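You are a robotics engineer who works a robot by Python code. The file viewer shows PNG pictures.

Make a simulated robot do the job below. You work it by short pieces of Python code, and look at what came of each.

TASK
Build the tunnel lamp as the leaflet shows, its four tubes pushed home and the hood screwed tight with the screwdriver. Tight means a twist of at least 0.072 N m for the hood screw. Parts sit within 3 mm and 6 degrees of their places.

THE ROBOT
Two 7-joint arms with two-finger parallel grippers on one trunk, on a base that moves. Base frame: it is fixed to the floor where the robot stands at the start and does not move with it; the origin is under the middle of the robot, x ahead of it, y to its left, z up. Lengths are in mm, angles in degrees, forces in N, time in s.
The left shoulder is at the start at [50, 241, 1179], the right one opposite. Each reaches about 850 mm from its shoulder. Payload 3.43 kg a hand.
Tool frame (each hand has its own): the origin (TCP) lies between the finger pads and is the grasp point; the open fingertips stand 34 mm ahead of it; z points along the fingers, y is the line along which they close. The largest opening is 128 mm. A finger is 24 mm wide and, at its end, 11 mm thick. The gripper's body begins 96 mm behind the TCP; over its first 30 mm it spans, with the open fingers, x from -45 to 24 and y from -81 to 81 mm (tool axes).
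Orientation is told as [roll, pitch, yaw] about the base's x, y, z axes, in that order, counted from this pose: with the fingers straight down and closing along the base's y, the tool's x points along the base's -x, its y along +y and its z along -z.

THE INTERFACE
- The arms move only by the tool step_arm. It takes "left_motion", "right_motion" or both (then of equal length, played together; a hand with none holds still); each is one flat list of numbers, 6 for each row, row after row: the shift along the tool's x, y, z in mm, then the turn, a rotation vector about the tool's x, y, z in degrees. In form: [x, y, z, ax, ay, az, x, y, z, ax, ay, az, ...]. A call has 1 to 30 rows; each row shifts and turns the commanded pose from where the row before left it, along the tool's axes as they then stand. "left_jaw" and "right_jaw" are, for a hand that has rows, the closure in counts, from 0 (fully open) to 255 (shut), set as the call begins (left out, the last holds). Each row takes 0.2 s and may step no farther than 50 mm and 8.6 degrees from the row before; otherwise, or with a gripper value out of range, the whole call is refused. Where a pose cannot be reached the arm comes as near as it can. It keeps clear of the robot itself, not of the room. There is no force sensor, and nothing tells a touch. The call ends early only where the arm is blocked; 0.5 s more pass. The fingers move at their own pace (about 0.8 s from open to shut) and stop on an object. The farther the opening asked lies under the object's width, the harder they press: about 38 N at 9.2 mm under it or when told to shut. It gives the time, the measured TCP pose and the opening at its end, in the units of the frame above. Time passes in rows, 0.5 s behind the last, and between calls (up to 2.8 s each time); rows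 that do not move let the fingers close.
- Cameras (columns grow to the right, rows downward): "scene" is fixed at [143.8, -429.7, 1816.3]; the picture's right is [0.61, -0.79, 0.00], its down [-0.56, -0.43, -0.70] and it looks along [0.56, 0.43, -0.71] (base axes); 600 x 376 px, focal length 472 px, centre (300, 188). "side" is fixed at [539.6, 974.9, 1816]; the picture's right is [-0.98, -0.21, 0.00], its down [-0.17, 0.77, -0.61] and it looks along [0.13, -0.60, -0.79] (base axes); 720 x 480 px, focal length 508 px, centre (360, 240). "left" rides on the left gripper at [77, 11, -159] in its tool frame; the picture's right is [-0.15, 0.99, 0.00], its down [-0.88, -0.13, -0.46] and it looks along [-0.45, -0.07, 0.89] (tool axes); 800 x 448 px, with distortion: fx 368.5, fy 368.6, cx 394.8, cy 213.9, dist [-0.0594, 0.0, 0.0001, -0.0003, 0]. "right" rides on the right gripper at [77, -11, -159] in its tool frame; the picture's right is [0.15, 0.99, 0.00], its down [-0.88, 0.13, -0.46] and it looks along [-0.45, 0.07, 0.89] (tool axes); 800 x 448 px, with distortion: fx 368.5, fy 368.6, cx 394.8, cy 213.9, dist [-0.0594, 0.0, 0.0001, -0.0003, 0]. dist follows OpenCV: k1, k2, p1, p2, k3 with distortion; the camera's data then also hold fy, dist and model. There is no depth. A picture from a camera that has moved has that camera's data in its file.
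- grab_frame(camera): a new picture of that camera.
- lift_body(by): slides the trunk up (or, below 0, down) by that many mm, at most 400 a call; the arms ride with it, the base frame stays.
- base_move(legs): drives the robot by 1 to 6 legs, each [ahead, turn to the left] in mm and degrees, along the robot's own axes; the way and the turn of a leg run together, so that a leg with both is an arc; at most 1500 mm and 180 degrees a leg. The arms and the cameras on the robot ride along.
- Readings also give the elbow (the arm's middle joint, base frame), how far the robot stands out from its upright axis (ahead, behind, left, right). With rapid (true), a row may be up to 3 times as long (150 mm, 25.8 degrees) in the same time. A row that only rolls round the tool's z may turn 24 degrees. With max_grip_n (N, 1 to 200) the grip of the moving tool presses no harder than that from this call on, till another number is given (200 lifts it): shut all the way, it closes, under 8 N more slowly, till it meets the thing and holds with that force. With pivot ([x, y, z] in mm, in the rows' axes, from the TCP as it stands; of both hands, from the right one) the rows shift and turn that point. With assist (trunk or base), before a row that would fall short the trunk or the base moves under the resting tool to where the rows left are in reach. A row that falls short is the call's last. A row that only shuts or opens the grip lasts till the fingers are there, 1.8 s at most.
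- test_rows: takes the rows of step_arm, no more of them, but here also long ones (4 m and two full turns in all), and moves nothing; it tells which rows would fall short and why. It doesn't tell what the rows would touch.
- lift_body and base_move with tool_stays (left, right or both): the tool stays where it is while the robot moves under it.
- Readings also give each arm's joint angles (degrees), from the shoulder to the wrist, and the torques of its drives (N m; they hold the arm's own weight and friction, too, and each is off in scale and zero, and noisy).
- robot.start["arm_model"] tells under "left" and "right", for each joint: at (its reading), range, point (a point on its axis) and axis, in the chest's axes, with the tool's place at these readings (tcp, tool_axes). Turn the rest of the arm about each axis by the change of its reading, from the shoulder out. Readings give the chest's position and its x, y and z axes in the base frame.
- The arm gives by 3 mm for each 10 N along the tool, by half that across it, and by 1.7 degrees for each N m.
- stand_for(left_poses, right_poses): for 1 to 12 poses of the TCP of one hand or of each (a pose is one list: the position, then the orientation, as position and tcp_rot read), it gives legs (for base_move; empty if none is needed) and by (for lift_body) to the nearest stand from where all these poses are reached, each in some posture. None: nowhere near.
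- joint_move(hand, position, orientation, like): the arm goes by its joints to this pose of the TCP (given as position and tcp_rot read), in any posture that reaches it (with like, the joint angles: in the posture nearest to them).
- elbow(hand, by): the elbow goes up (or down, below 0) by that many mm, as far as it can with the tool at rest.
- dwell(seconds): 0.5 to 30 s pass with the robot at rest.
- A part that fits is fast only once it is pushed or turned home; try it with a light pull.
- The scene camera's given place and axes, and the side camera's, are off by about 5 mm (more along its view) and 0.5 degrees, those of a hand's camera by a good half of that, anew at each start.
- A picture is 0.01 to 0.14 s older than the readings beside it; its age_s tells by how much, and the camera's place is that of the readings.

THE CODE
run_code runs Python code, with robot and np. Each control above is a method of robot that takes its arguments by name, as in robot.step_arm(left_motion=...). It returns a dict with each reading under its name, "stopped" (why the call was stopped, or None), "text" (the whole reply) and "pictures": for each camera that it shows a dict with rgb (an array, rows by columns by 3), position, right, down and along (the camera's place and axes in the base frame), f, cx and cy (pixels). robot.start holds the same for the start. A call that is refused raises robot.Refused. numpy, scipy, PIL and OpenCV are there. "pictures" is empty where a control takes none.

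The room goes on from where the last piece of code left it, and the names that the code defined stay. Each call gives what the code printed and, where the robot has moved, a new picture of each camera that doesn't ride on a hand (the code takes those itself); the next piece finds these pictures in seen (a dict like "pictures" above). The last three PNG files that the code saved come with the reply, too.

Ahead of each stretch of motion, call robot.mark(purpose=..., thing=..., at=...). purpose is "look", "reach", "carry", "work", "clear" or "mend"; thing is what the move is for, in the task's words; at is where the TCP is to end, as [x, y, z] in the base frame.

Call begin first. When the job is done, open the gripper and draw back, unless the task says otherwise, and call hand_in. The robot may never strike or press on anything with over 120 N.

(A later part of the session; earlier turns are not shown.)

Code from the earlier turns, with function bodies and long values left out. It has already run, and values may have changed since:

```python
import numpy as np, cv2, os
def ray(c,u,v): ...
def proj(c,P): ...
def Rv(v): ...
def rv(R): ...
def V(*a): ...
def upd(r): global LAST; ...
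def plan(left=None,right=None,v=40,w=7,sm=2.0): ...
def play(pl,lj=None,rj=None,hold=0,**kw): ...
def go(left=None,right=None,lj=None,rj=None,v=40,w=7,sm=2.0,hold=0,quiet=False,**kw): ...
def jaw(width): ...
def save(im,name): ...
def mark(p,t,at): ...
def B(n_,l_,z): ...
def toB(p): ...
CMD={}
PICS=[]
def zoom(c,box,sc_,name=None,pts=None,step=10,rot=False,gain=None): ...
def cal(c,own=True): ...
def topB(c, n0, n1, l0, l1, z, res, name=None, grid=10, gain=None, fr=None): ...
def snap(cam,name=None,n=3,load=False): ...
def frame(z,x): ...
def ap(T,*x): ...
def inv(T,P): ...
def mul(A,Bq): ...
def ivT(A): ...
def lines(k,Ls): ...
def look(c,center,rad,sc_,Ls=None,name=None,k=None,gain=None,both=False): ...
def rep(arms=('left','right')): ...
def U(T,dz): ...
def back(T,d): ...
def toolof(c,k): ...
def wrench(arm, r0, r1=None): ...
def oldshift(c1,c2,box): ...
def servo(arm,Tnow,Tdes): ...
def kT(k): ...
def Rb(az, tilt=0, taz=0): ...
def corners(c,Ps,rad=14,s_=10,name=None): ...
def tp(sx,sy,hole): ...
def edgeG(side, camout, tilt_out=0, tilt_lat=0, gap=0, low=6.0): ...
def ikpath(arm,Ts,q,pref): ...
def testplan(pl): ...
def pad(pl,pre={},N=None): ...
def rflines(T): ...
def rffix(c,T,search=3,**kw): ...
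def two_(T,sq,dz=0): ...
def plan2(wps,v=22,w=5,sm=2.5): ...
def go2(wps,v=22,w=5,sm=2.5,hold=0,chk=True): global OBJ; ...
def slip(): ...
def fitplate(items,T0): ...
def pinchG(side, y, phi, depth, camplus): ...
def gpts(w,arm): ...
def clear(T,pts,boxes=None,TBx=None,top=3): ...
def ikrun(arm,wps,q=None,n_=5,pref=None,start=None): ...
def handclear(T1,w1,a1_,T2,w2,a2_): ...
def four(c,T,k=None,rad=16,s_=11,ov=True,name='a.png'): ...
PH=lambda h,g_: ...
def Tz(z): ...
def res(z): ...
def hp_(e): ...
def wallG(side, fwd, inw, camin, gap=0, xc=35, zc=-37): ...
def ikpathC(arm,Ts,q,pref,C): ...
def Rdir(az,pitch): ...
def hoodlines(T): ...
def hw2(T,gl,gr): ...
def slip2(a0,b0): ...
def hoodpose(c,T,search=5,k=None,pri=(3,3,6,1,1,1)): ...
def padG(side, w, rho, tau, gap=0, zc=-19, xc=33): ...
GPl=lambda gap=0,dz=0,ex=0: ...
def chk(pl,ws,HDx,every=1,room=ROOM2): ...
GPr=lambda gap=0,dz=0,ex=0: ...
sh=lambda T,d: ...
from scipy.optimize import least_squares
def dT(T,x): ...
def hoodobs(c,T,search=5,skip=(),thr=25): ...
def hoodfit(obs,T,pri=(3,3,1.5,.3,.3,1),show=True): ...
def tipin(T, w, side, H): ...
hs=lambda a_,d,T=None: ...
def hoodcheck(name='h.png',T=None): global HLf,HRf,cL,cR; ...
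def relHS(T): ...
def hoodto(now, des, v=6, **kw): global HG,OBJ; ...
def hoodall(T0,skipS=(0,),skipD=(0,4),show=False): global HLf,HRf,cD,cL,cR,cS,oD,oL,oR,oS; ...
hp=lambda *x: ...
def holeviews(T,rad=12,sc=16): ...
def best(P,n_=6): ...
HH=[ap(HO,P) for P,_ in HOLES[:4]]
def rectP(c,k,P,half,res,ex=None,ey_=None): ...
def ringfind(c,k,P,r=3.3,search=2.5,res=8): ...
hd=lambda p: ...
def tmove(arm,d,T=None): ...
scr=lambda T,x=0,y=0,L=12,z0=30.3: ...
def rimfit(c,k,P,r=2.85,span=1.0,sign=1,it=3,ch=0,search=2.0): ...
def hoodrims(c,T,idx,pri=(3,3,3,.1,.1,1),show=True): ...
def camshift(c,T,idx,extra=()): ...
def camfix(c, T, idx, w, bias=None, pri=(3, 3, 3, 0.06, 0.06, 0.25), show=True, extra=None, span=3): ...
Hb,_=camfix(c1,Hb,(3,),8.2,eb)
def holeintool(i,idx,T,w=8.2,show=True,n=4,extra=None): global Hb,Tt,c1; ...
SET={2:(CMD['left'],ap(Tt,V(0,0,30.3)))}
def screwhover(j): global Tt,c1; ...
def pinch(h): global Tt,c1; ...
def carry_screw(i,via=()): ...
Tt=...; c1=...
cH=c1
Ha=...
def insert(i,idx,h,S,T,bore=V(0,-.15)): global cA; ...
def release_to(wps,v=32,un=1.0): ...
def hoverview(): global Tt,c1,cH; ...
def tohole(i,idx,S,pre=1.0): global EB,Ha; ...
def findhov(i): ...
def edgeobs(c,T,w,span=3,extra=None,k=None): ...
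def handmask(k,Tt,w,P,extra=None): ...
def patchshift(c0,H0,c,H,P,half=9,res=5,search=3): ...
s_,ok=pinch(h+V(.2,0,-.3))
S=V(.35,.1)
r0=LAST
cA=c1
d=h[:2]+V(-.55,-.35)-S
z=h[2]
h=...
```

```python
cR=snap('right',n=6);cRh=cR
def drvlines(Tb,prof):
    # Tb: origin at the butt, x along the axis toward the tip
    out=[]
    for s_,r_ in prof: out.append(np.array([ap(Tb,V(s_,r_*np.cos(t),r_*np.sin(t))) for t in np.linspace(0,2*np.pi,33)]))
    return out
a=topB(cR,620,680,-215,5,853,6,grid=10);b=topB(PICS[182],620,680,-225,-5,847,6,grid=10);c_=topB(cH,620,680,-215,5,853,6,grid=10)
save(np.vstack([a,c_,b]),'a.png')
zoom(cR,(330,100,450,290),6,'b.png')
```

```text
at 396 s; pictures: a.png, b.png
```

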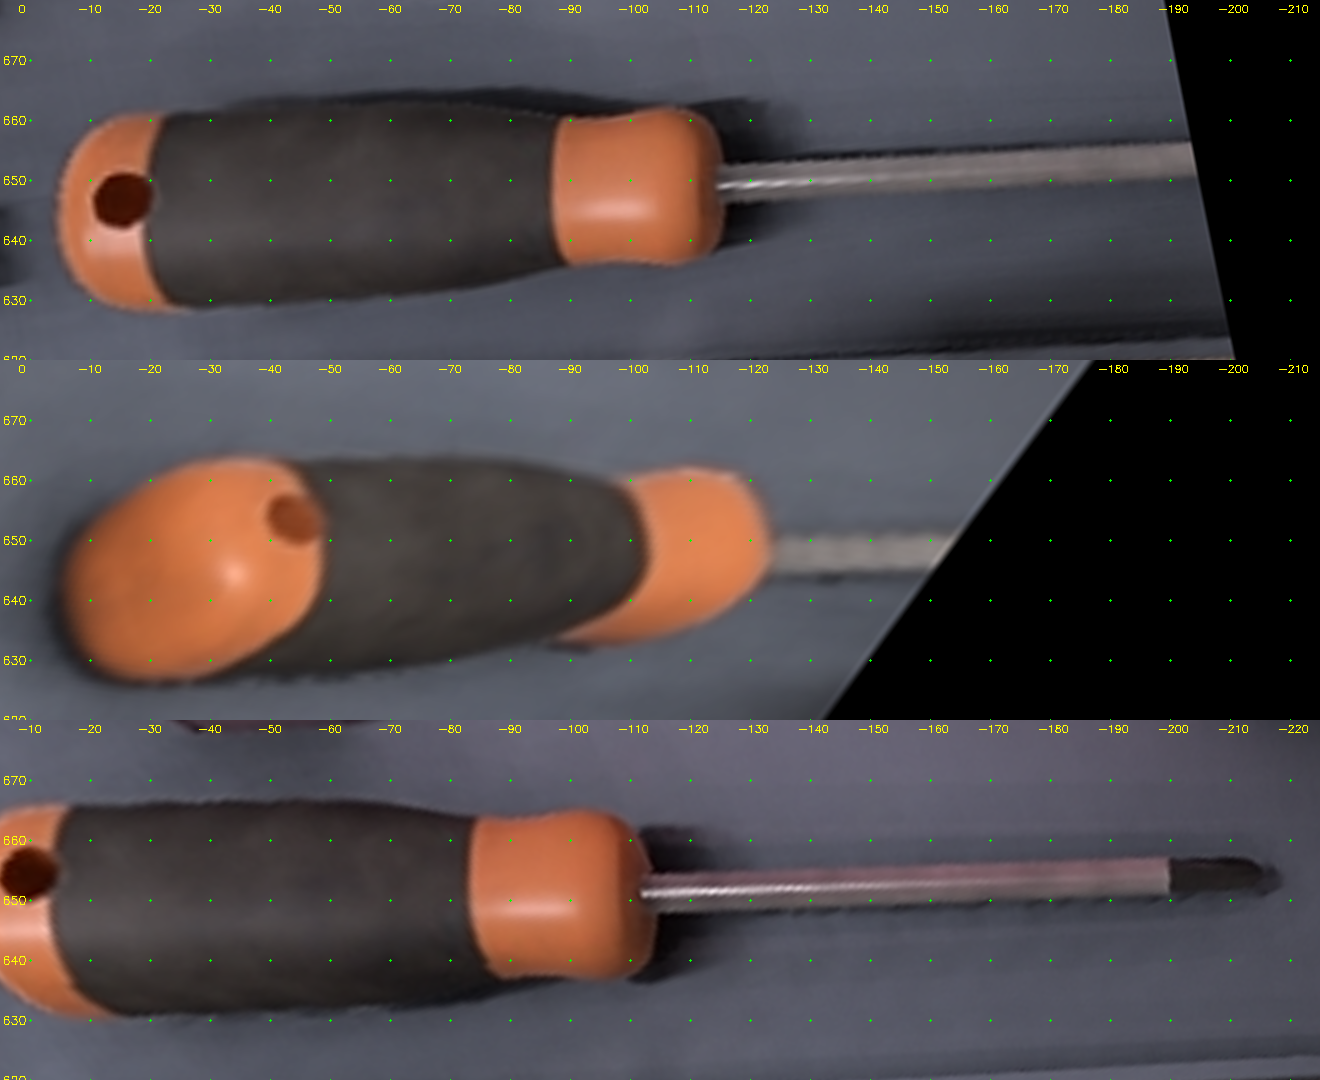

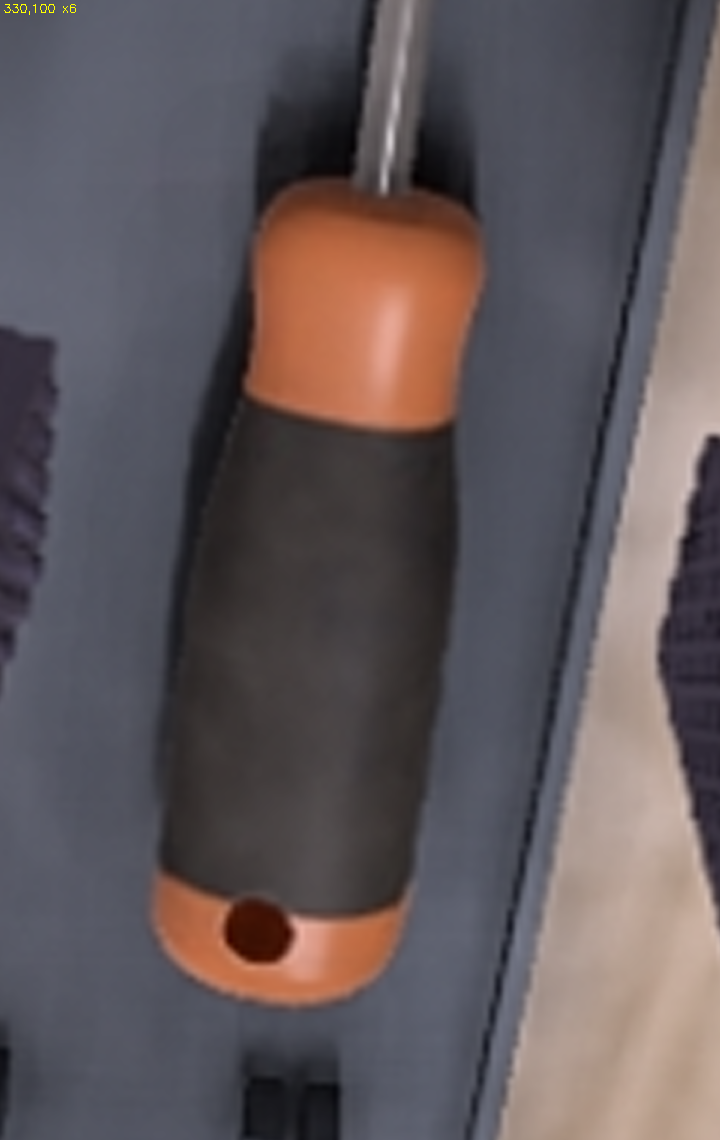

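```python
TtR=toolof(cR,cal(cR));print('true-cmd',toB(TtR[0]-CMD['right'][0]).round(1),toB(rv(TtR[1]@CMD['right'][1].T)).round(2))
GD=(B(648.8,-100.5,875.5),Rb(-87.25))      # right grasp on the driver's neck
dv=B(.048,-1,-.058);dv/=np.linalg.norm(dv)
DRV0=(B(648.8,-100.5,850.8)-dv*93,np.array([dv,np.cross(V(0,0,1),dv)/np.linalg.norm(np.cross(V(0,0,1),dv)),np.cross(dv,np.cross(V(0,0,1),dv))/np.linalg.norm(np.cross(V(0,0,1),dv))]).T)
PROF=[(0,5),(3,11),(12,16),(35,16),(58,16),(72,14),(86,12.2),(98,13),(107,9),(107,3),(193,3),(203,2.6),(209,.6)]
DinR=mul(ivT(GD),DRV0)
Rho=Rv(B(1,0,0)*45)@Rb(-90);print(toB(Rho[:,0]).round(2),toB(Rho[:,2]).round(2))
HOR=(B(645,45,1030),Rho);Dh=mul(HOR,DinR)
def leftgrasp(D,s_=42):
    return (ap(D,V(s_,0,0)),frame(D[1][:,0],B(-1,0,0)))
HOL=leftgrasp(Dh);print(toB(HOL[0]).round(),toB(ap(Dh,V(209,0,0))).round(),'hands',handclear(HOL,56,'left',HOR,26,'right'))
print('R');ikrun('right',[GD,U(GD,60),HOR],n_=4)
print('L');ikrun('left',[U(CMD['left'],50),back(HOL,100),HOL],n_=4)
save(np.vstack([zoom(cR,(200,0,600,300),2.5,pts=lines(cal(cR),drvlines(DRV0,PROF))),zoom(PICS[182],(360,0,760,448),2.5,pts=lines(cal(PICS[182]),drvlines(DRV0,PROF)))]),'a.png')
```

```text
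true-cmd [-1.2 -0.7 -0.4] [-0.18  0.19 -0.35]
[ 0.   -0.71 -0.71] [ 0.    0.71 -0.71]
[ 645.   96. 1051.] [645. -15. 926.] hands 5
R
   [649. -98. 940.] [ 78  46 -76 101  83 -97 -54] miss 0 elbow [ 404. -269. 1141.]
   [ 649. -101.  926.] [ 77  46 -76 101  82 -96 -55] miss 0 elbow [ 402. -270. 1135.]
   [647. -20. 988.] [ 75  46 -66 100 102 -90 -54] miss 0 elbow [ 398. -271. 1130.]
   [ 645.   45. 1030.] [ 69  45 -59 100 114 -81 -53] miss 0 elbow [ 396. -267. 1110.]
L
   [614. 249. 962.] [ 84  35 -81 123  89 -98 103] miss 0 elbow [ 662.  543. 1159.]
   [ 623.  225. 1044.] [ 89  37 -70 122  98 -95 101] miss 0 elbow [ 658.  557. 1185.]
   [ 643.  169. 1117.] [ 84  43 -58 121  98 -77  95] miss 0 elbow [ 646.  586. 1168.]
   [ 645.   96. 1051.] [ 77  33 -67 118  83 -68  97] miss 0 elbow [ 660.  538. 1130.]
at 396 s; pictures: a.png
```

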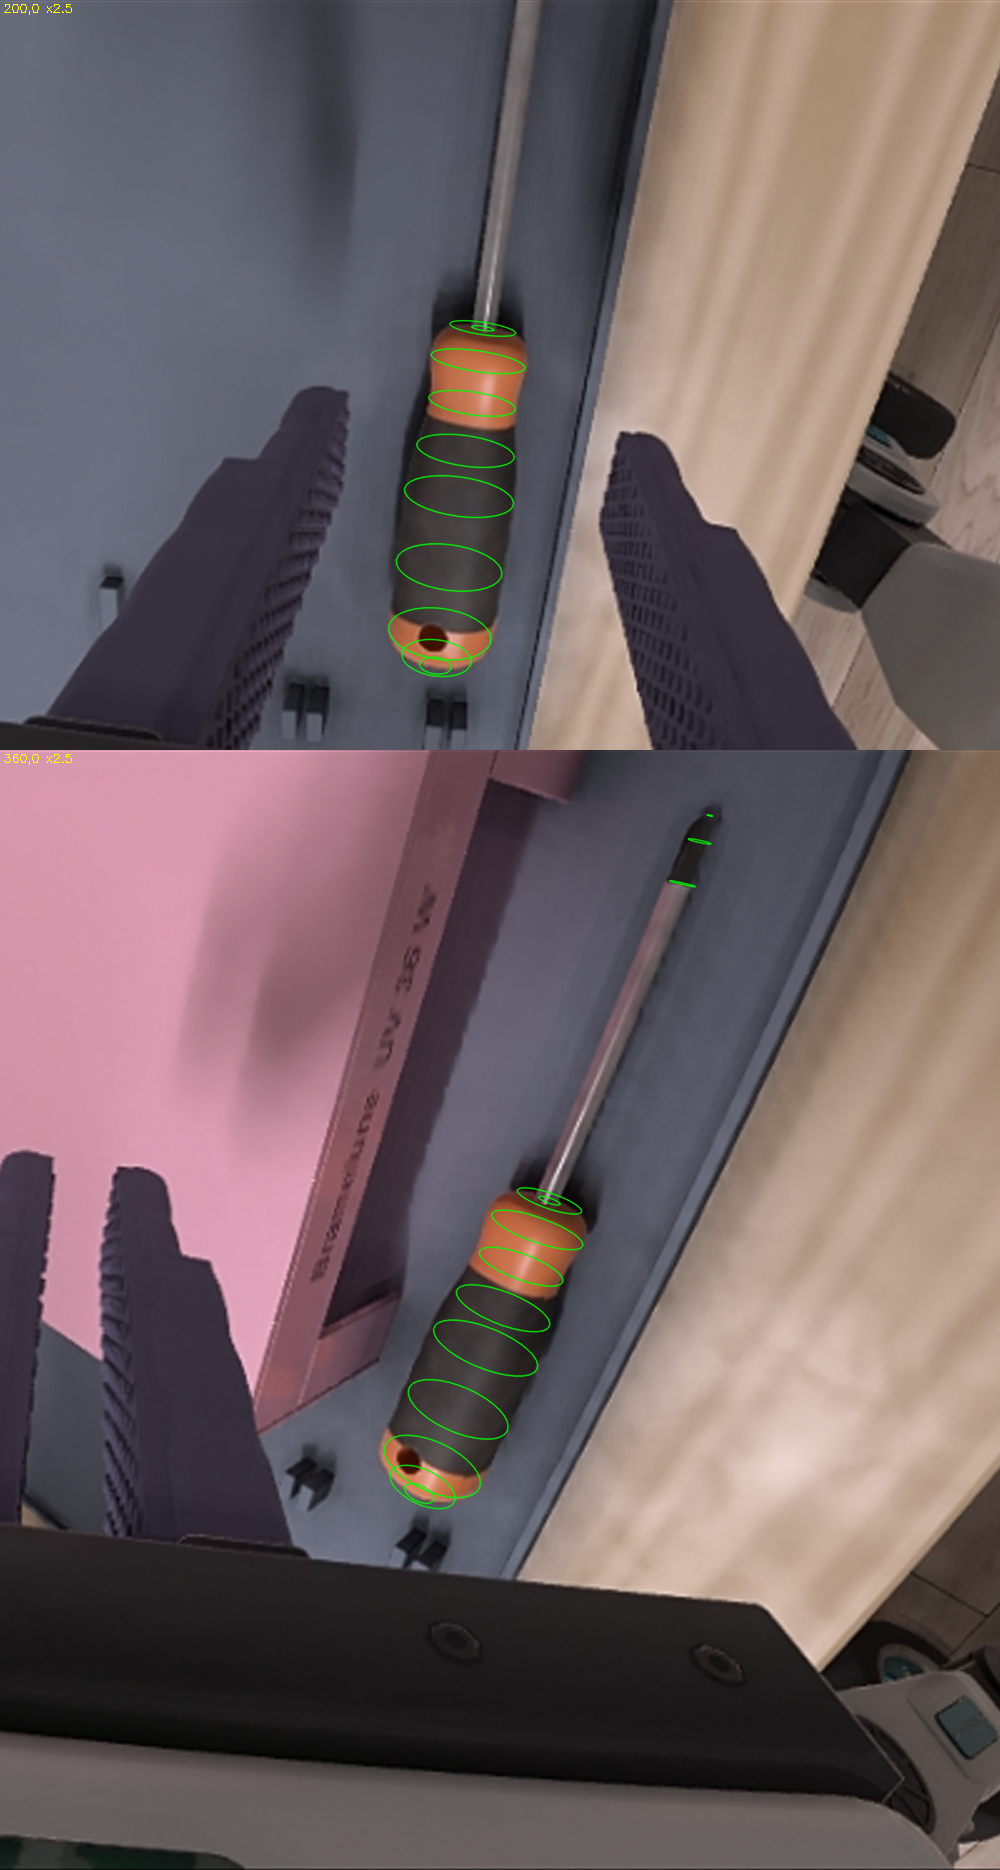

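```python
T1=tmove('left',(0,0,-1.5));sv=CMD['left'];CMD['left']=T1
GDc=(GD[0]+B(.8,.5,.2),Rv(B(0,0,.3))@GD[1])
PRE=back(HOL,108)
pl=plan(left=[(U(T1,14)[0],T1[1],12),(U(T1,70)[0]+B(5,-8,0),T1[1]),PRE],v=30,w=6,sm=2);CMD['left']=sv
plr=plan(right=[U(GDc,20),(GDc[0],GDc[1],8)],v=14,sm=2)
pl={'left':[T1,T1]+pl['left'],'right':plr['right']};pl=pad(pl,{'right':2})
testplan(pl)
mark('reach','screwdriver',GD[0])
r0=LAST
play(pl,lj=jaw(56),rj=jaw(52),max_grip_n=25);rep();print(wrench('right',r0))
cR=snap('right');TtR=toolof(cR,cal(cR));print(inv(TtR,ap(DRV0,V(93,0,0))).round(1))
zoom(cR,(200,0,600,300),2.5,'a.png',pts=lines(cal(cR),drvlines(DRV0,PROF)))
```

```text
every row is in reach
L [ 647.5  170.  1133.5] w 56.3 err [2.5 1.8 2.2] [-0.1  0.1 -0.2] q [ 86  45 -58 121 101 -74  93] elb [ 642  597 1173] t 399.6
R [649.6 -99.  875.1] w 52.4 err [ 0.   1.  -0.6] [-0.1  0.2 -0.3] q [ 72  46 -79  99  78 -91 -55] elb [ 402 -269 1116] t 399.6
[ 0.6  -0.6   2.3   0.12  0.28  0.01]
[ 1.   0.4 24.8]
at 400 s; pictures: scene, side, a.png
```

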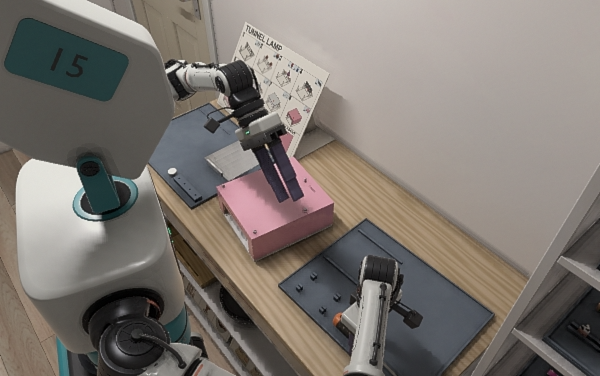

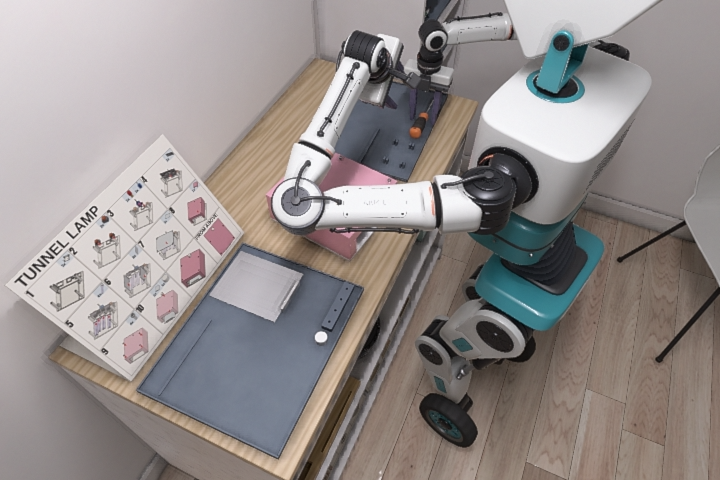

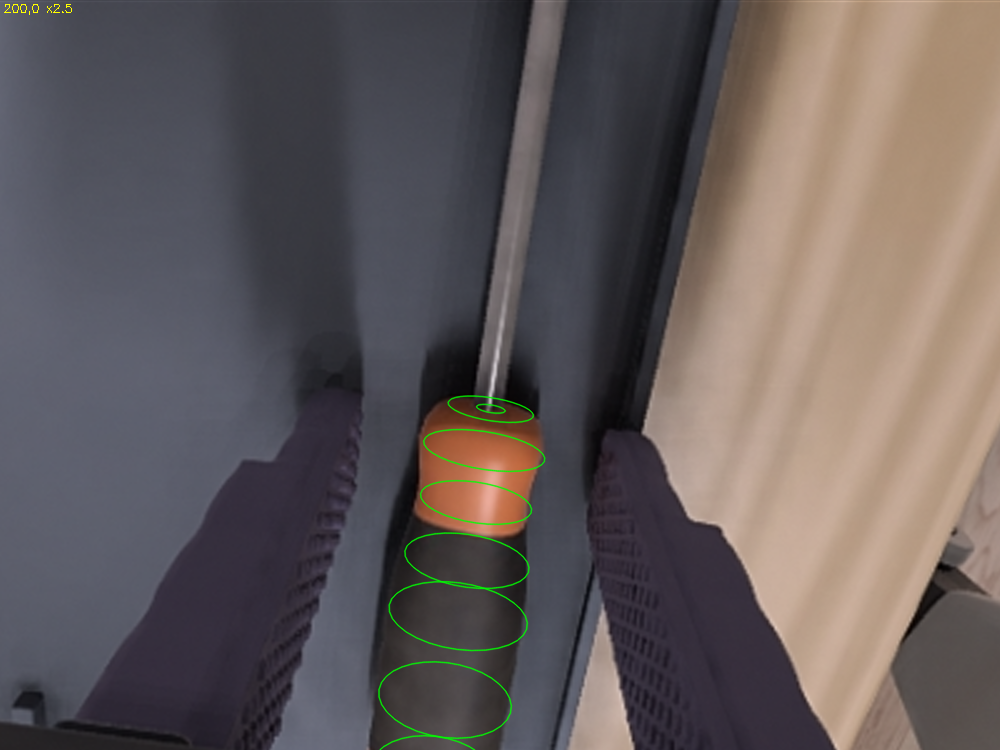

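```python
play({'right':[CMD['right']]*5},rj=255,max_grip_n=30);rep(('right',))
cG=snap('right');GDcmd=CMD['right']
if LAST['right_grip_width']>18:
    mark('carry','screwdriver',HOR[0])
    Tm_=(B(647,-45,985),Rv(B(1,0,0)*18)@Rb(-88.5))
    go(right=[(U(GDcmd,12)[0],GDcmd[1],7),U(GDcmd,45),Tm_,HOR],v=24,w=5.5,sm=2)
cR=snap('right');cL=snap('left')
Dn=mul(toolof(cR,cal(cR)),mul(ivT(toolof(cG,cal(cG))),DRV0))
print(oldshift(cG,cR,(372,160,420,215)),oldshift(cG,cR,(400,5,430,40)))
save(np.hstack([zoom(cR,(250,0,550,330),2.5,pts=lines(cal(cR),drvlines(Dn,PROF))),zoom(cL,(250,0,550,330),2.5,pts=lines(cal(cL),drvlines(Dn,PROF)))]),'a.png')
```

```text
R [649.6 -99.8 875.6] w 25.4 err [ 0.   0.2 -0.1] [-0.4  0.1 -0.3] q [ 72  46 -79 100  77 -91 -55] elb [ 399 -266 1113] t 401.5
R [ 645.7   44.7 1030.5] w 25.4 err [ 0.7 -0.3  0.5] [-0.1  0.  -0.2] q [ 69  45 -58 101 114 -81 -52] elb [ 400 -267 1106] t 404.6
Traceback (most recent call last):
  File "code248", line 9, in <module>
    print(oldshift(cG,cR,(372,160,420,215)),oldshift(cG,cR,(400,5,430,40)))
                                            ~~~~~~~~^^^^^^^^^^^^^^^^^^^^^^
  File "code64", line 5, in oldshift
    x0,y0,x1,y1=box;r=cv2.matchTemplate(gray(c2['rgb'])[y0-6:y1+6,x0-6:x1+6],gray(c1['rgb'])[y0:y1,x0:x1],cv2.TM_CCOEFF_NORMED);_,m,_,(i,j)=cv2.minMaxLoc(r)
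                      ~~~~~~~~~~~~~~~~~^^^^^^^^^^^^^^^^^^^^^^^^^^^^^^^^^^^^^^^^^^^^^^^^^^^^^^^^^^^^^^^^^^^^^^^^^^^^^^^^^^^^^^^^
cv2.error: OpenCV(4.12.0) /io/opencv/modules/imgproc/src/templmatch.cpp:1179: error: (-215:Assertion failed) _img.size().height <= _templ.size().height && _img.size().width <= _templ.size().width in function 'matchTemplate'
at 405 s; pictures: scene, side
```

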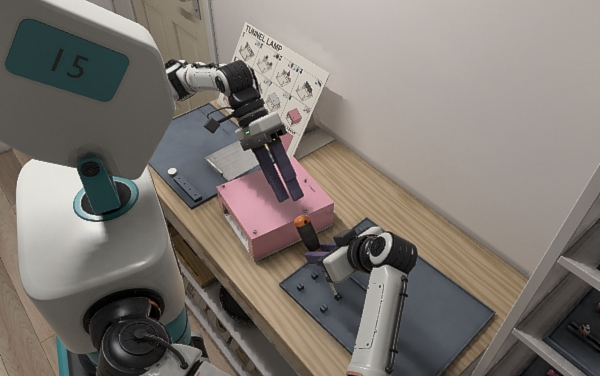

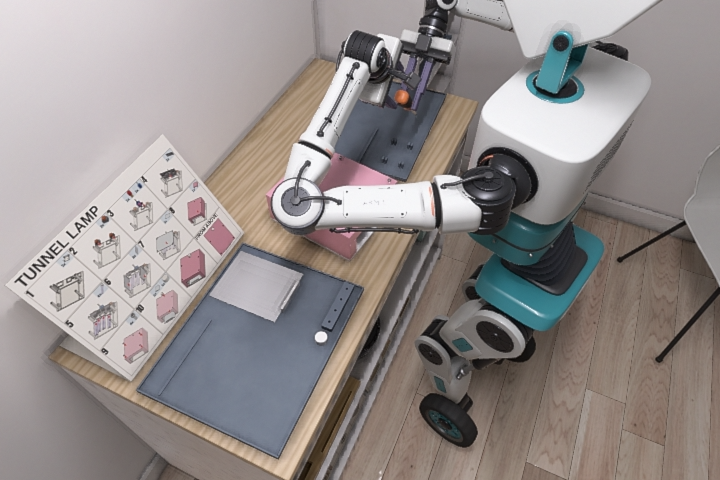

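```python
print(oldshift(cG,cR,(372,160,420,215)))
save(np.hstack([zoom(cR,(250,0,550,330),2.5,pts=lines(cal(cR),drvlines(Dn,PROF))),zoom(cL,(250,0,550,330),2.5,pts=lines(cal(cL),drvlines(Dn,PROF)))]),'a.png')
```

```text
(array([1.07, 2.74], dtype=float32), 0.44)
at 405 s; pictures: a.png
```

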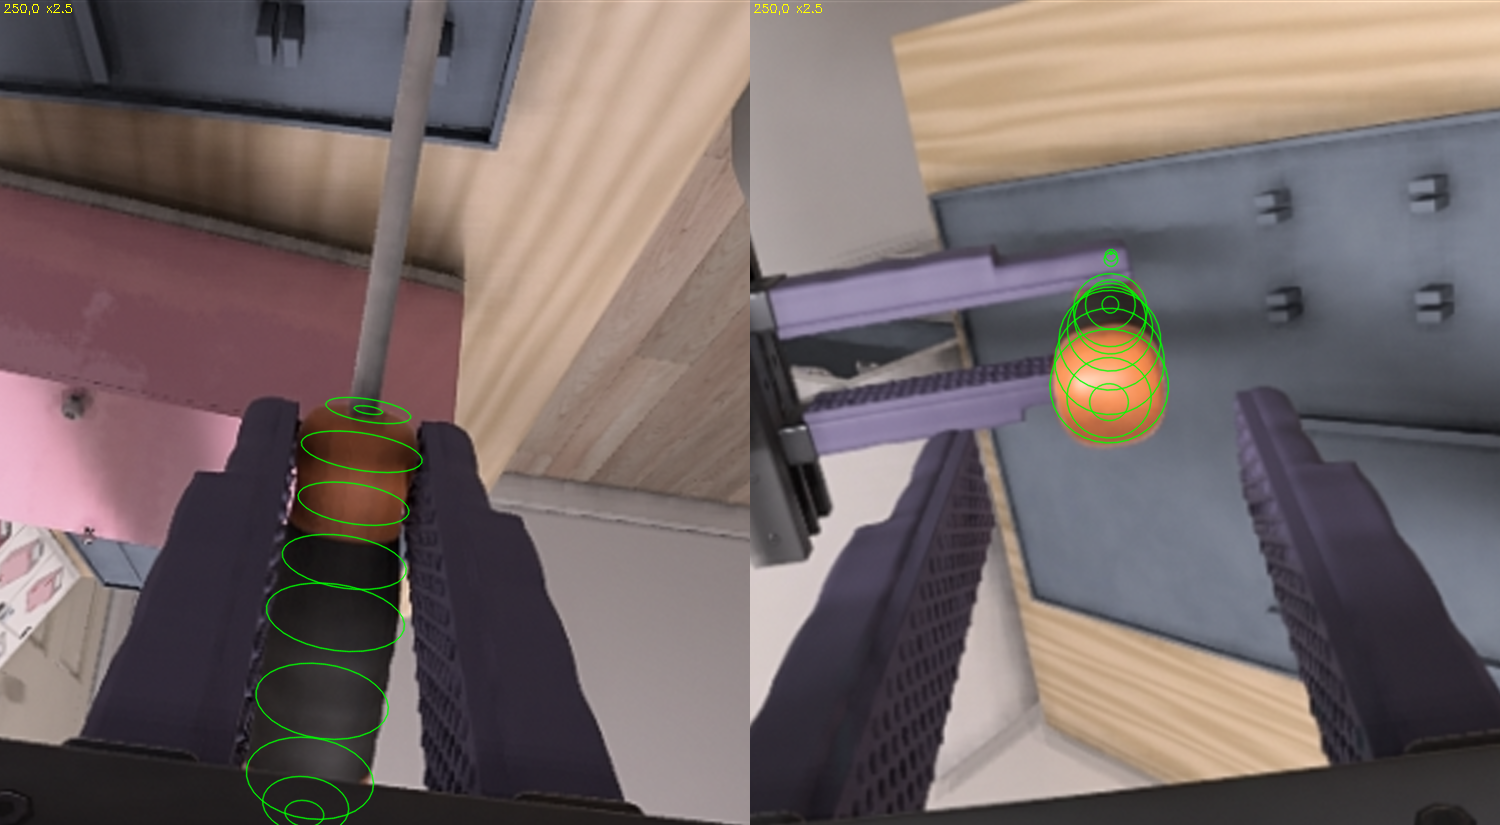

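```python
def midline(c,D,ss,r,span=3,k=None,ch=None):
    # sight rays through the middle of the round part at stations ss
    k=k or cal(c);o=V(*k['position']);rgb=c['rgb'].astype(np.float32);out=[]
    for s_ in ss:
        P=ap(D,V(s_,0,0));u=np.cross(D[1][:,0],P-o);u/=np.linalg.norm(u);t=np.arange(-r-span,r+span+.01,.05)
        pts=(P+u*t[None,:,None]+D[1][:,0]*np.linspace(-1.5,1.5,5)[:,None,None]).reshape(-1,3);uv=proj(k,pts).reshape(5,-1,2).astype(np.float32)
        if uv.min()<1 or uv[...,1].max()>rgb.shape[0]-2: continue
        pr=cv2.remap(rgb,uv[...,0],uv[...,1],cv2.INTER_CUBIC).mean(0);g=np.linalg.norm(cv2.GaussianBlur(np.gradient(pr,axis=0)[None],(15,1),3)[0],axis=1)
        best_=None
        for wd in np.arange(2*r-.7,2*r+.71,.05):
            m=int(round(wd/.05));sc=np.sqrt(g[:-m]*g[m:]);i=sc.argmax()
            if best_ is None or sc[i]>best_[0]: best_=(sc[i],t[i]+wd/2,wd)
        out.append((s_,proj(k,P+u*best_[1])[0],round(best_[1],2),round(best_[2],2),round(float(best_[0]),2)))
    return out
m=midline(cR,Dn,np.arange(112,190,6),3);print([(int(x[0]),float(x[2]),float(x[3]),x[4]) for x in m])
def orangeblob(c,uv,rad):
    x0,y0=int(uv[0]-rad),int(uv[1]-rad);im=c['rgb'][y0:y0+2*rad,x0:x0+2*rad].astype(np.float32);im=cv2.resize(im,None,fx=6,fy=6,interpolation=cv2.INTER_CUBIC)
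    M=(im[...,0]-im[...,2]);M=(M>.45*np.percentile(M,90)).astype(np.uint8);cs,_=cv2.findContours(M,cv2.RETR_EXTERNAL,cv2.CHAIN_APPROX_NONE);cc=max(cs,key=cv2.contourArea)[:,0];return (cc+.5)/6-.5+[x0,y0]
kL=cal(cL);cc=orangeblob(cL,proj(kL,ap(Dn,V(10,0,0)))[0],34);print(cc.min(0),cc.max(0),proj(kL,ap(Dn,V(12,0,0))))
allp=np.vstack(lines(kL,drvlines(Dn,PROF[:3])));print(allp.min(0),allp.max(0))
cS=snap('scene');m2=midline(cS,Dn,np.arange(150,200,6),3,span=5);print([(int(x[0]),float(x[2]),float(x[3]),x[4]) for x in m2])
save(np.hstack([look(cS,ap(Dn,V(100,0,0)),55,7,drvlines(Dn,PROF)),look(cS,ap(Dn,V(100,0,0)),55,7,[])]),'a.png')
```

```text
[(112, 1.1, 6.2, 3.26), (118, 1.07, 6.05, 3.92), (124, 1.02, 5.95, 3.57), (130, 0.97, 6.05, 2.55), (136, 0.95, 6.0, 4.19), (142, 0.9, 6.2, 4.12), (148, 0.95, 6.4, 1.98), (154, 0.82, 6.05, 3.82), (160, 0.9, 6.1, 2.65), (166, 1.3, 5.3, 1.8), (172, 0.82, 6.05, 1.77), (178, 0.67, 6.05, 7.56)]
[371.08 130.08] [415.08 177.58] [[393.49 154.85]]
[369.76 131.48] [417.14 176.95]
[(150, 3.55, 5.3, 1.55), (156, 3.07, 6.15, 1.42), (162, 3.1, 6.7, 1.26), (168, 1.6, 6.5, 1.1), (174, 1.5, 6.7, 1.11), (180, 1.17, 6.25, 1.51), (186, 2.0, 5.3, 1.14), (192, 1.35, 5.8, 1.78), (198, -1.1, 6.7, 1.22)]
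at 405 s; pictures: a.png
```

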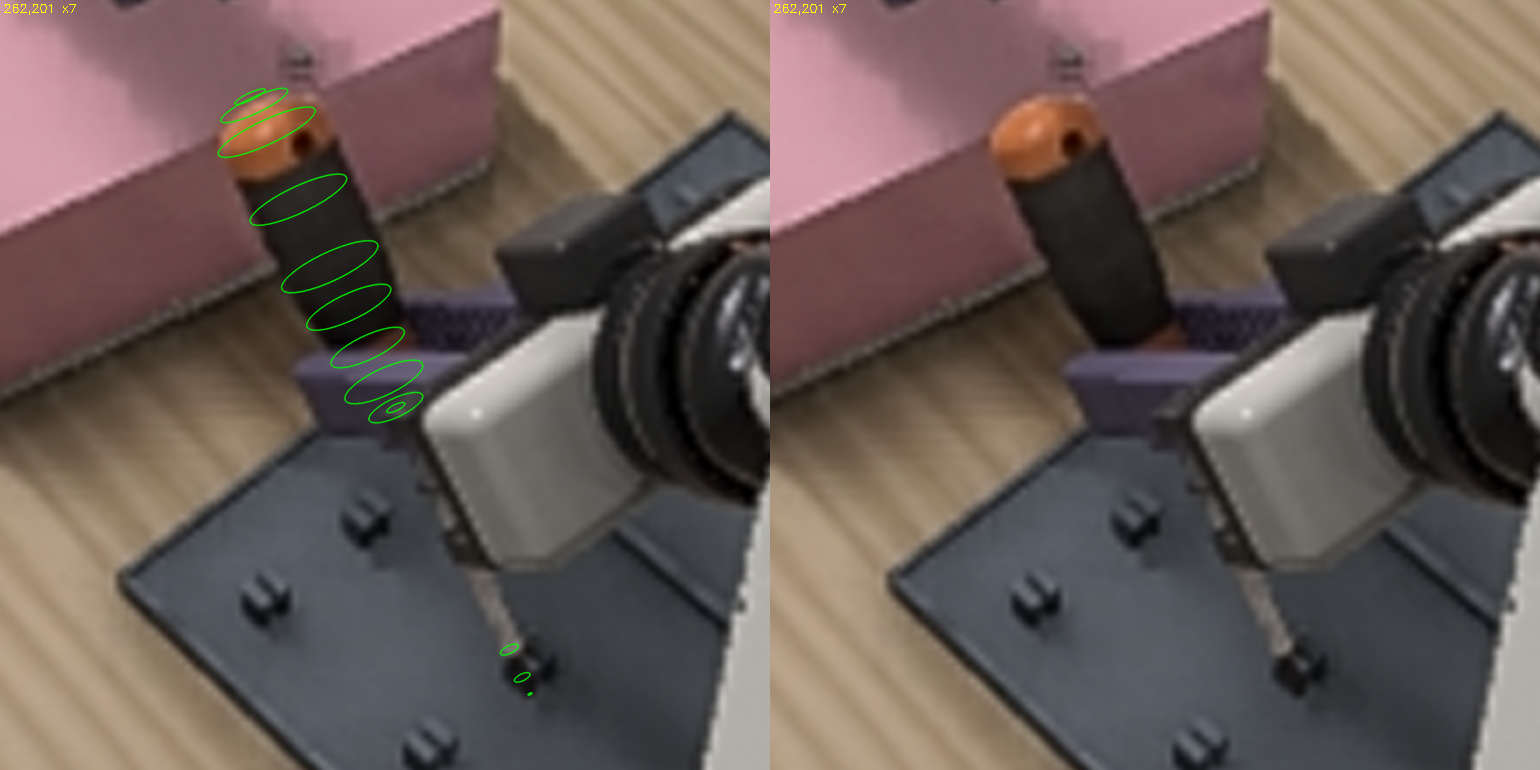

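```python
def fitD(D,obs,pri=(3,2,2,.01,1.5,1.5),show=True):
    # obs: (camera, uv on the axis' image, sigma px); the turn is about station 93
    def Dx(x): return mul(mul(D,(V(93,0,0)+x[:3],Rv(x[3:]))),(V(-93,0,0),np.eye(3)))
    def res(x):
        Dm=Dx(x);out=[]
        for k,uv,sg in obs:
            o,d=ray(k,*uv);nrm=np.cross(d,Dm[1][:,0]);out.append((Dm[0]-o)@nrm/np.linalg.norm(nrm)/sg)
        return np.r_[out,x/np.array(pri)]
    s=least_squares(res,np.zeros(6),loss='soft_l1')
    if show: print('dD',s.x.round(2))
    return Dx(s.x)
kR=cal(cR);TtR=toolof(cR,kR)
D1=fitD(Dn,[(kR,x[1],.15) for x in m],pri=(.01,3,.01,.01,.01,2))
print('driver in right tool: butt',inv(TtR,D1[0]).round(2),'tip',inv(TtR,ap(D1,V(209,0,0))).round(2))
TtL=toolof(cL,kL);print('left true-cmd',toB(TtL[0]-CMD['left'][0]).round(1),toB(rv(TtL[1]@CMD['left'][1].T)).round(2))
HOL=leftgrasp(D1);tgt=servo('left',TtL,HOL);print(toB(tgt[0]-CMD['left'][0]))
mark('reach','screwdriver',HOL[0])
go(left=[back(tgt,70),back(tgt,6)],v=20,sm=2)
cR=snap('right');cL=snap('left');kL=cal(cL);TtL=toolof(cL,kL);D2=mul(toolof(cR,cal(cR)),mul(ivT(TtR),D1))
print('in left: butt',inv(TtL,D2[0]).round(2),'tip',inv(TtL,ap(D2,V(209,0,0))).round(2))
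save(np.hstack([zoom(cR,(250,0,550,330),2.5,pts=lines(cal(cR),drvlines(D2,PROF))),zoom(cL,(250,0,550,330),2.5,pts=lines(cal(cL),drvlines(D2,PROF)))]),'a.png')
```

```text
dD [ 0.    1.17  0.   -0.   -0.   -0.25]
driver in right tool: butt [-92.13  -0.72  19.03] tip [116.44   0.53  32.4 ]
left true-cmd [1.7 1.4 2.1] [-0.12  0.1  -0.19]
[  0.08 -73.89 -83.04]
L [ 646.    98.7 1053.6] w 56.3 err [0.9 0.4 0.9] [ 0.   0.1 -0. ] q [ 79  34 -68 118  85 -67  97] elb [ 660  541 1135] t 406.7
in left: butt [ -0.96  -0.43 -37.23] tip [ -0.4   -1.07 171.77]
at 407 s; pictures: scene, side, a.png
```

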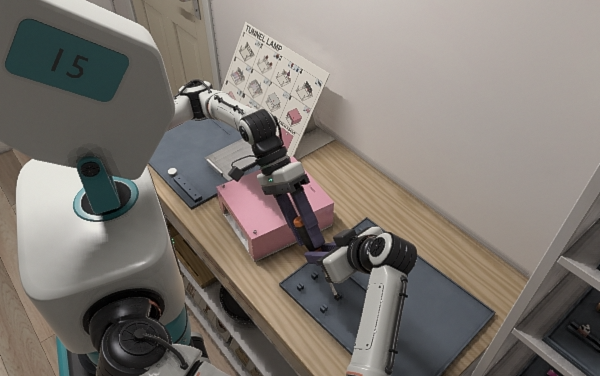

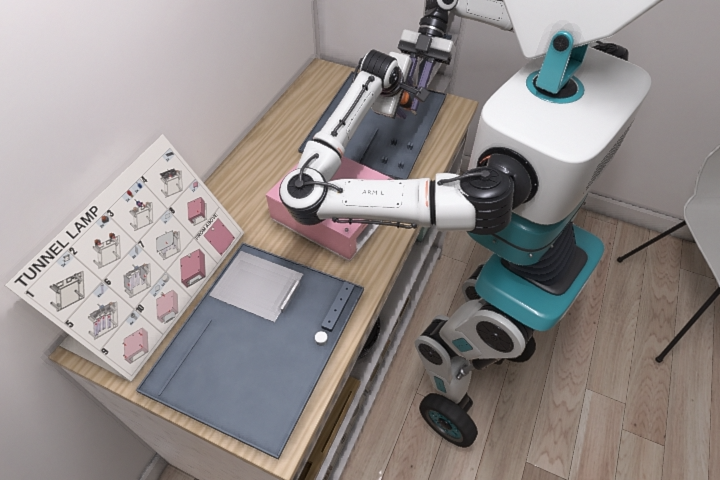

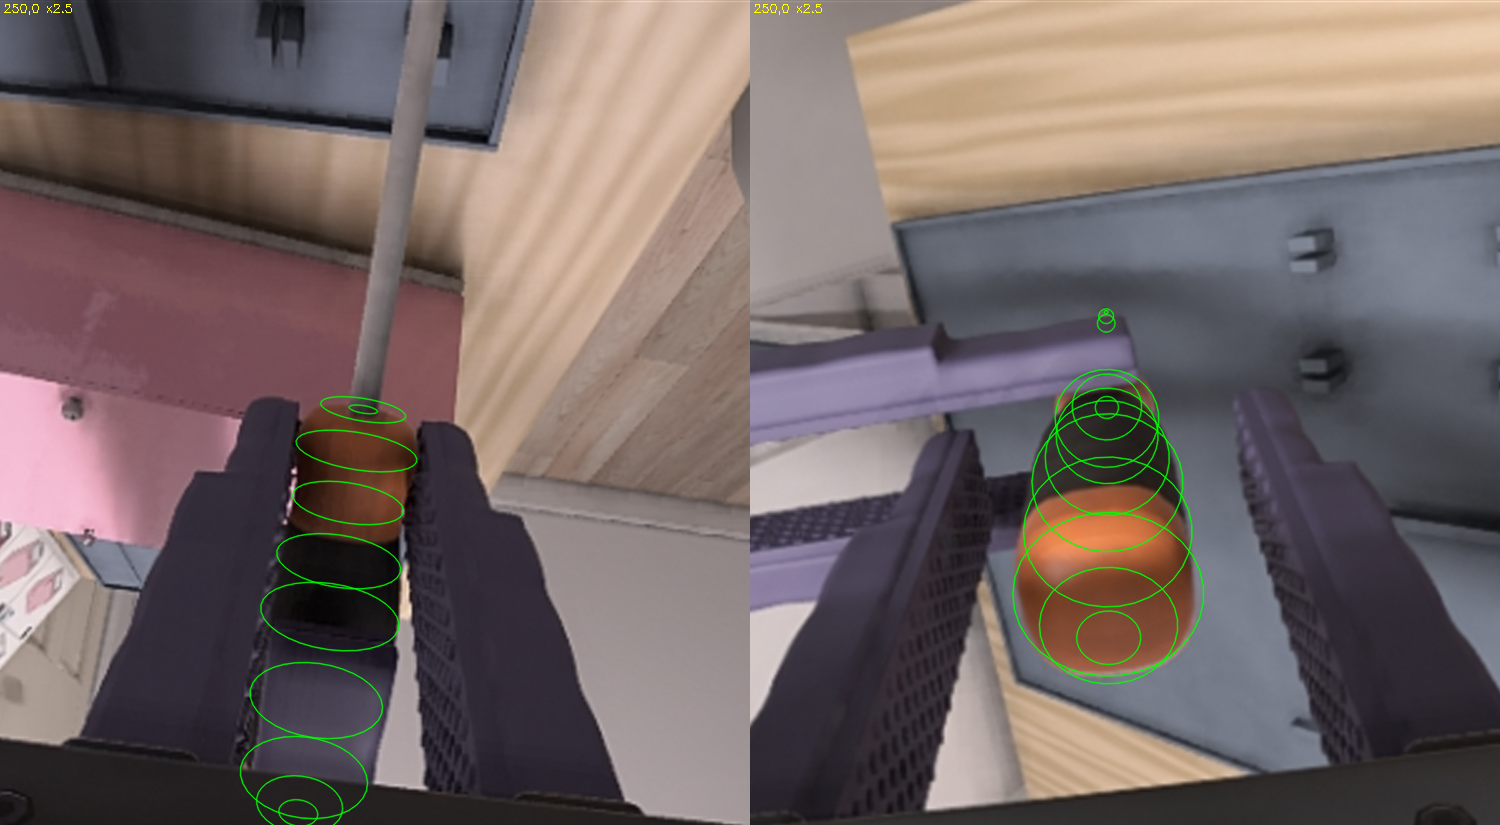

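```python
T1=tmove('left',(-.2,-.8,4.5));play({'left':[tmove('left',(-.1,-.5,2.5)),T1]})
play({'left':[T1]*5},lj=255,max_grip_n=200);rep()
cL=snap('left',load=True);cR=snap('right',load=True)
HOcmd={'left':CMD['left'],'right':CMD['right']}
save(np.hstack([zoom(cR,(250,0,550,330),2.5),zoom(cL,(250,0,550,330),2.5)]),'a.png')
m=midline(cR,D1,np.arange(112,190,6),3);print([(int(x[0]),float(x[2])) for x in m])
```

```text
L [ 645.9   98.1 1051. ] w 29.2 err [0.6 3.3 1.1] [ 0.  0. -0.] q [ 79  33 -68 117  84 -67  97] elb [ 663  536 1133] t 409.2
R [ 645.6   44.2 1030.4] w 25.4 err [ 0.6 -0.8  0.4] [ 0.   0.1 -0.1] q [ 69  45 -58 101 114 -81 -52] elb [ 400 -267 1106] t 409.2
[(112, -0.0), (118, -0.0), (124, -0.03), (130, -0.05), (136, -0.08), (142, -0.08), (148, 0.02), (154, -0.13), (160, -0.03), (166, -0.08), (172, -0.0), (178, -0.15)]
at 409 s; pictures: scene, side, a.png
```

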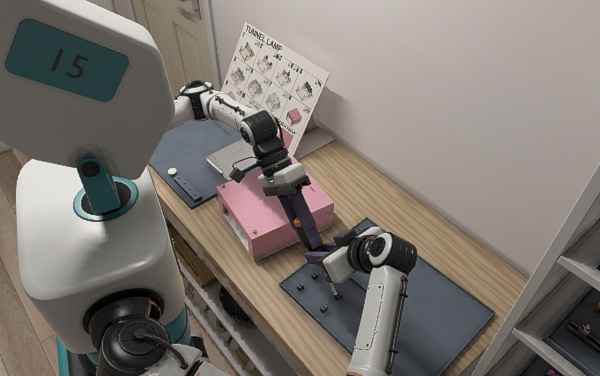

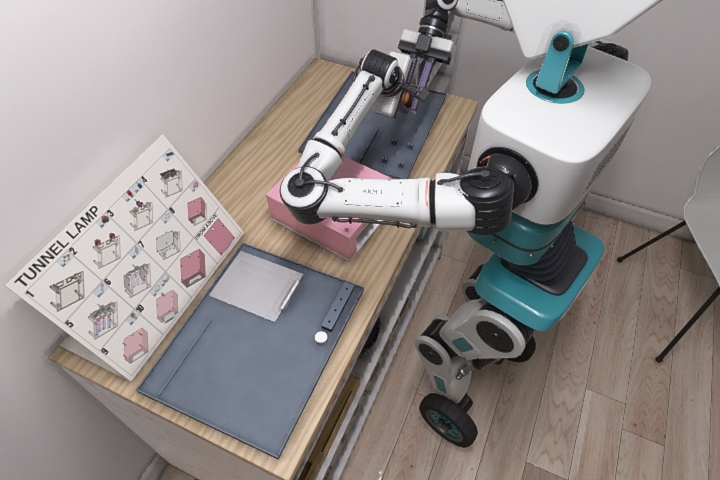

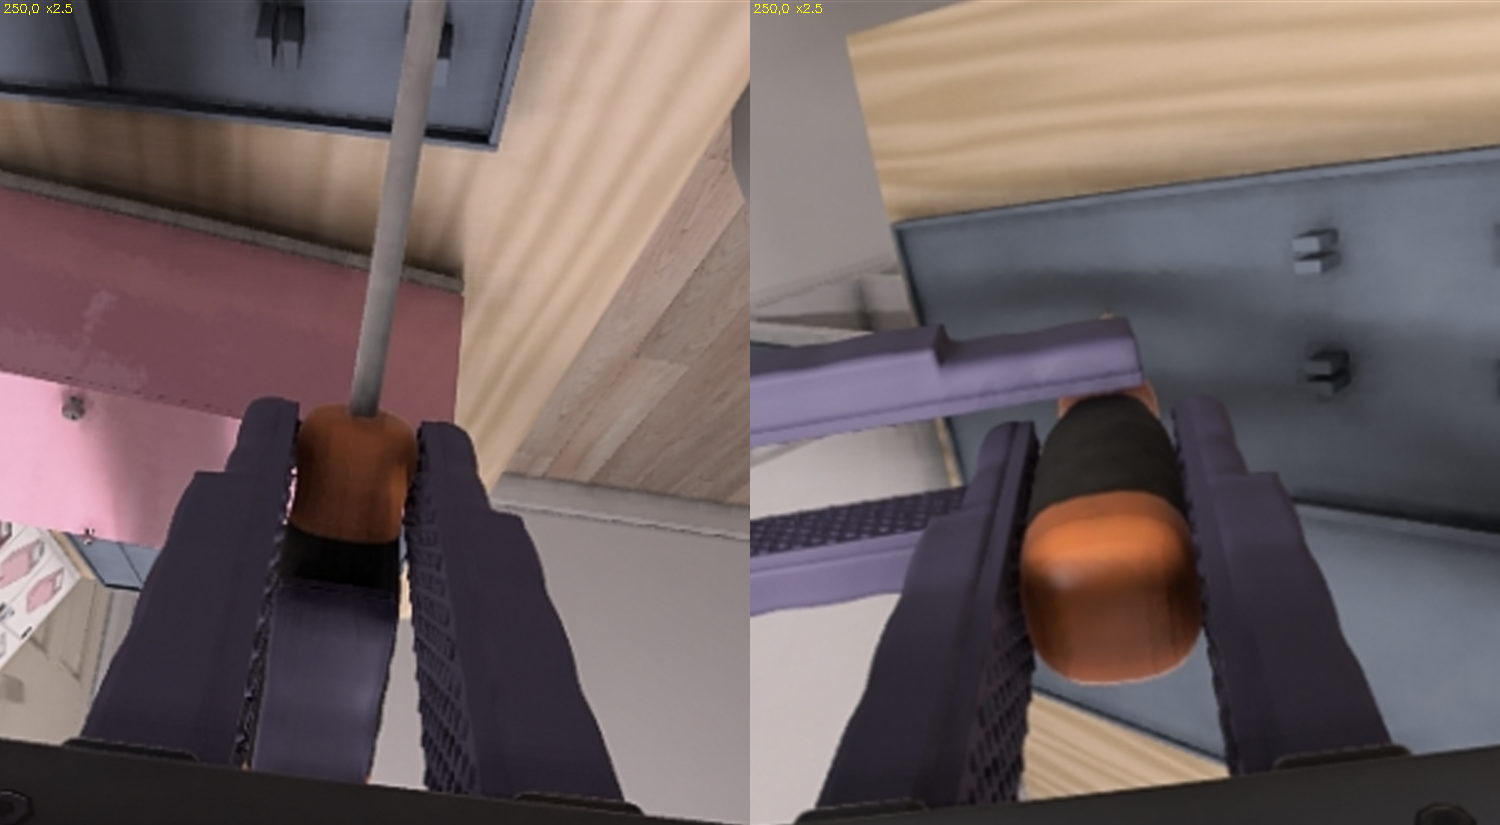

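```python
mark('carry','screwdriver',HH[3]+V(0,0,175))
pl=plan(left=[back(CMD['left'],70)],v=20,sm=2);pl={'left':[CMD['left']]*3+pl['left']};pl['right']=[CMD['right']]*len(pl['left'])
play(pl,rj=jaw(64),max_grip_n=200);rep()
cL=snap('left',n=8);cR=snap('right',n=8);kL=cal(cL);kR=cal(cR);TtL=toolof(cL,kL)
def DL(T,x0=0,y0=0,xt=0,yt=0,zt=167): # driver from its place in the left tool
    b=V(x0,y0,zt-209);t=V(xt,yt,zt);d=(t-b)/np.linalg.norm(t-b);yv=np.cross(d,V(1,0,0));yv/=np.linalg.norm(yv);return mul(T,(b,np.array([d,yv,np.cross(d,yv)]).T))
D3=DL(TtL)
save(np.hstack([look(cR,ap(D3,V(198,0,0)),30,12,[]),look(cR,ap(D3,V(198,0,0)),30,12,drvlines(D3,PROF))]),'a.png')
save(np.hstack([look(cL,ap(D3,V(170,0,0)),24,15,[]),look(cL,ap(D3,V(170,0,0)),24,15,drvlines(D3,PROF[8:]))]),'b.png')
```

```text
L [ 646.1  142.8 1104.9] w 29.2 err [0.4 1.9 2.4] [ 0.  0. -0.] q [ 84  41 -62 120  96 -72  95] elb [ 655  574 1162] t 411.8
R [ 645.6   44.2 1030.4] w 63.3 err [ 0.6 -0.8  0.4] [ 0.   0.1 -0.1] q [ 69  45 -58 101 114 -81 -52] elb [ 401 -267 1105] t 411.8
at 412 s; pictures: scene, side, a.png, b.png
```

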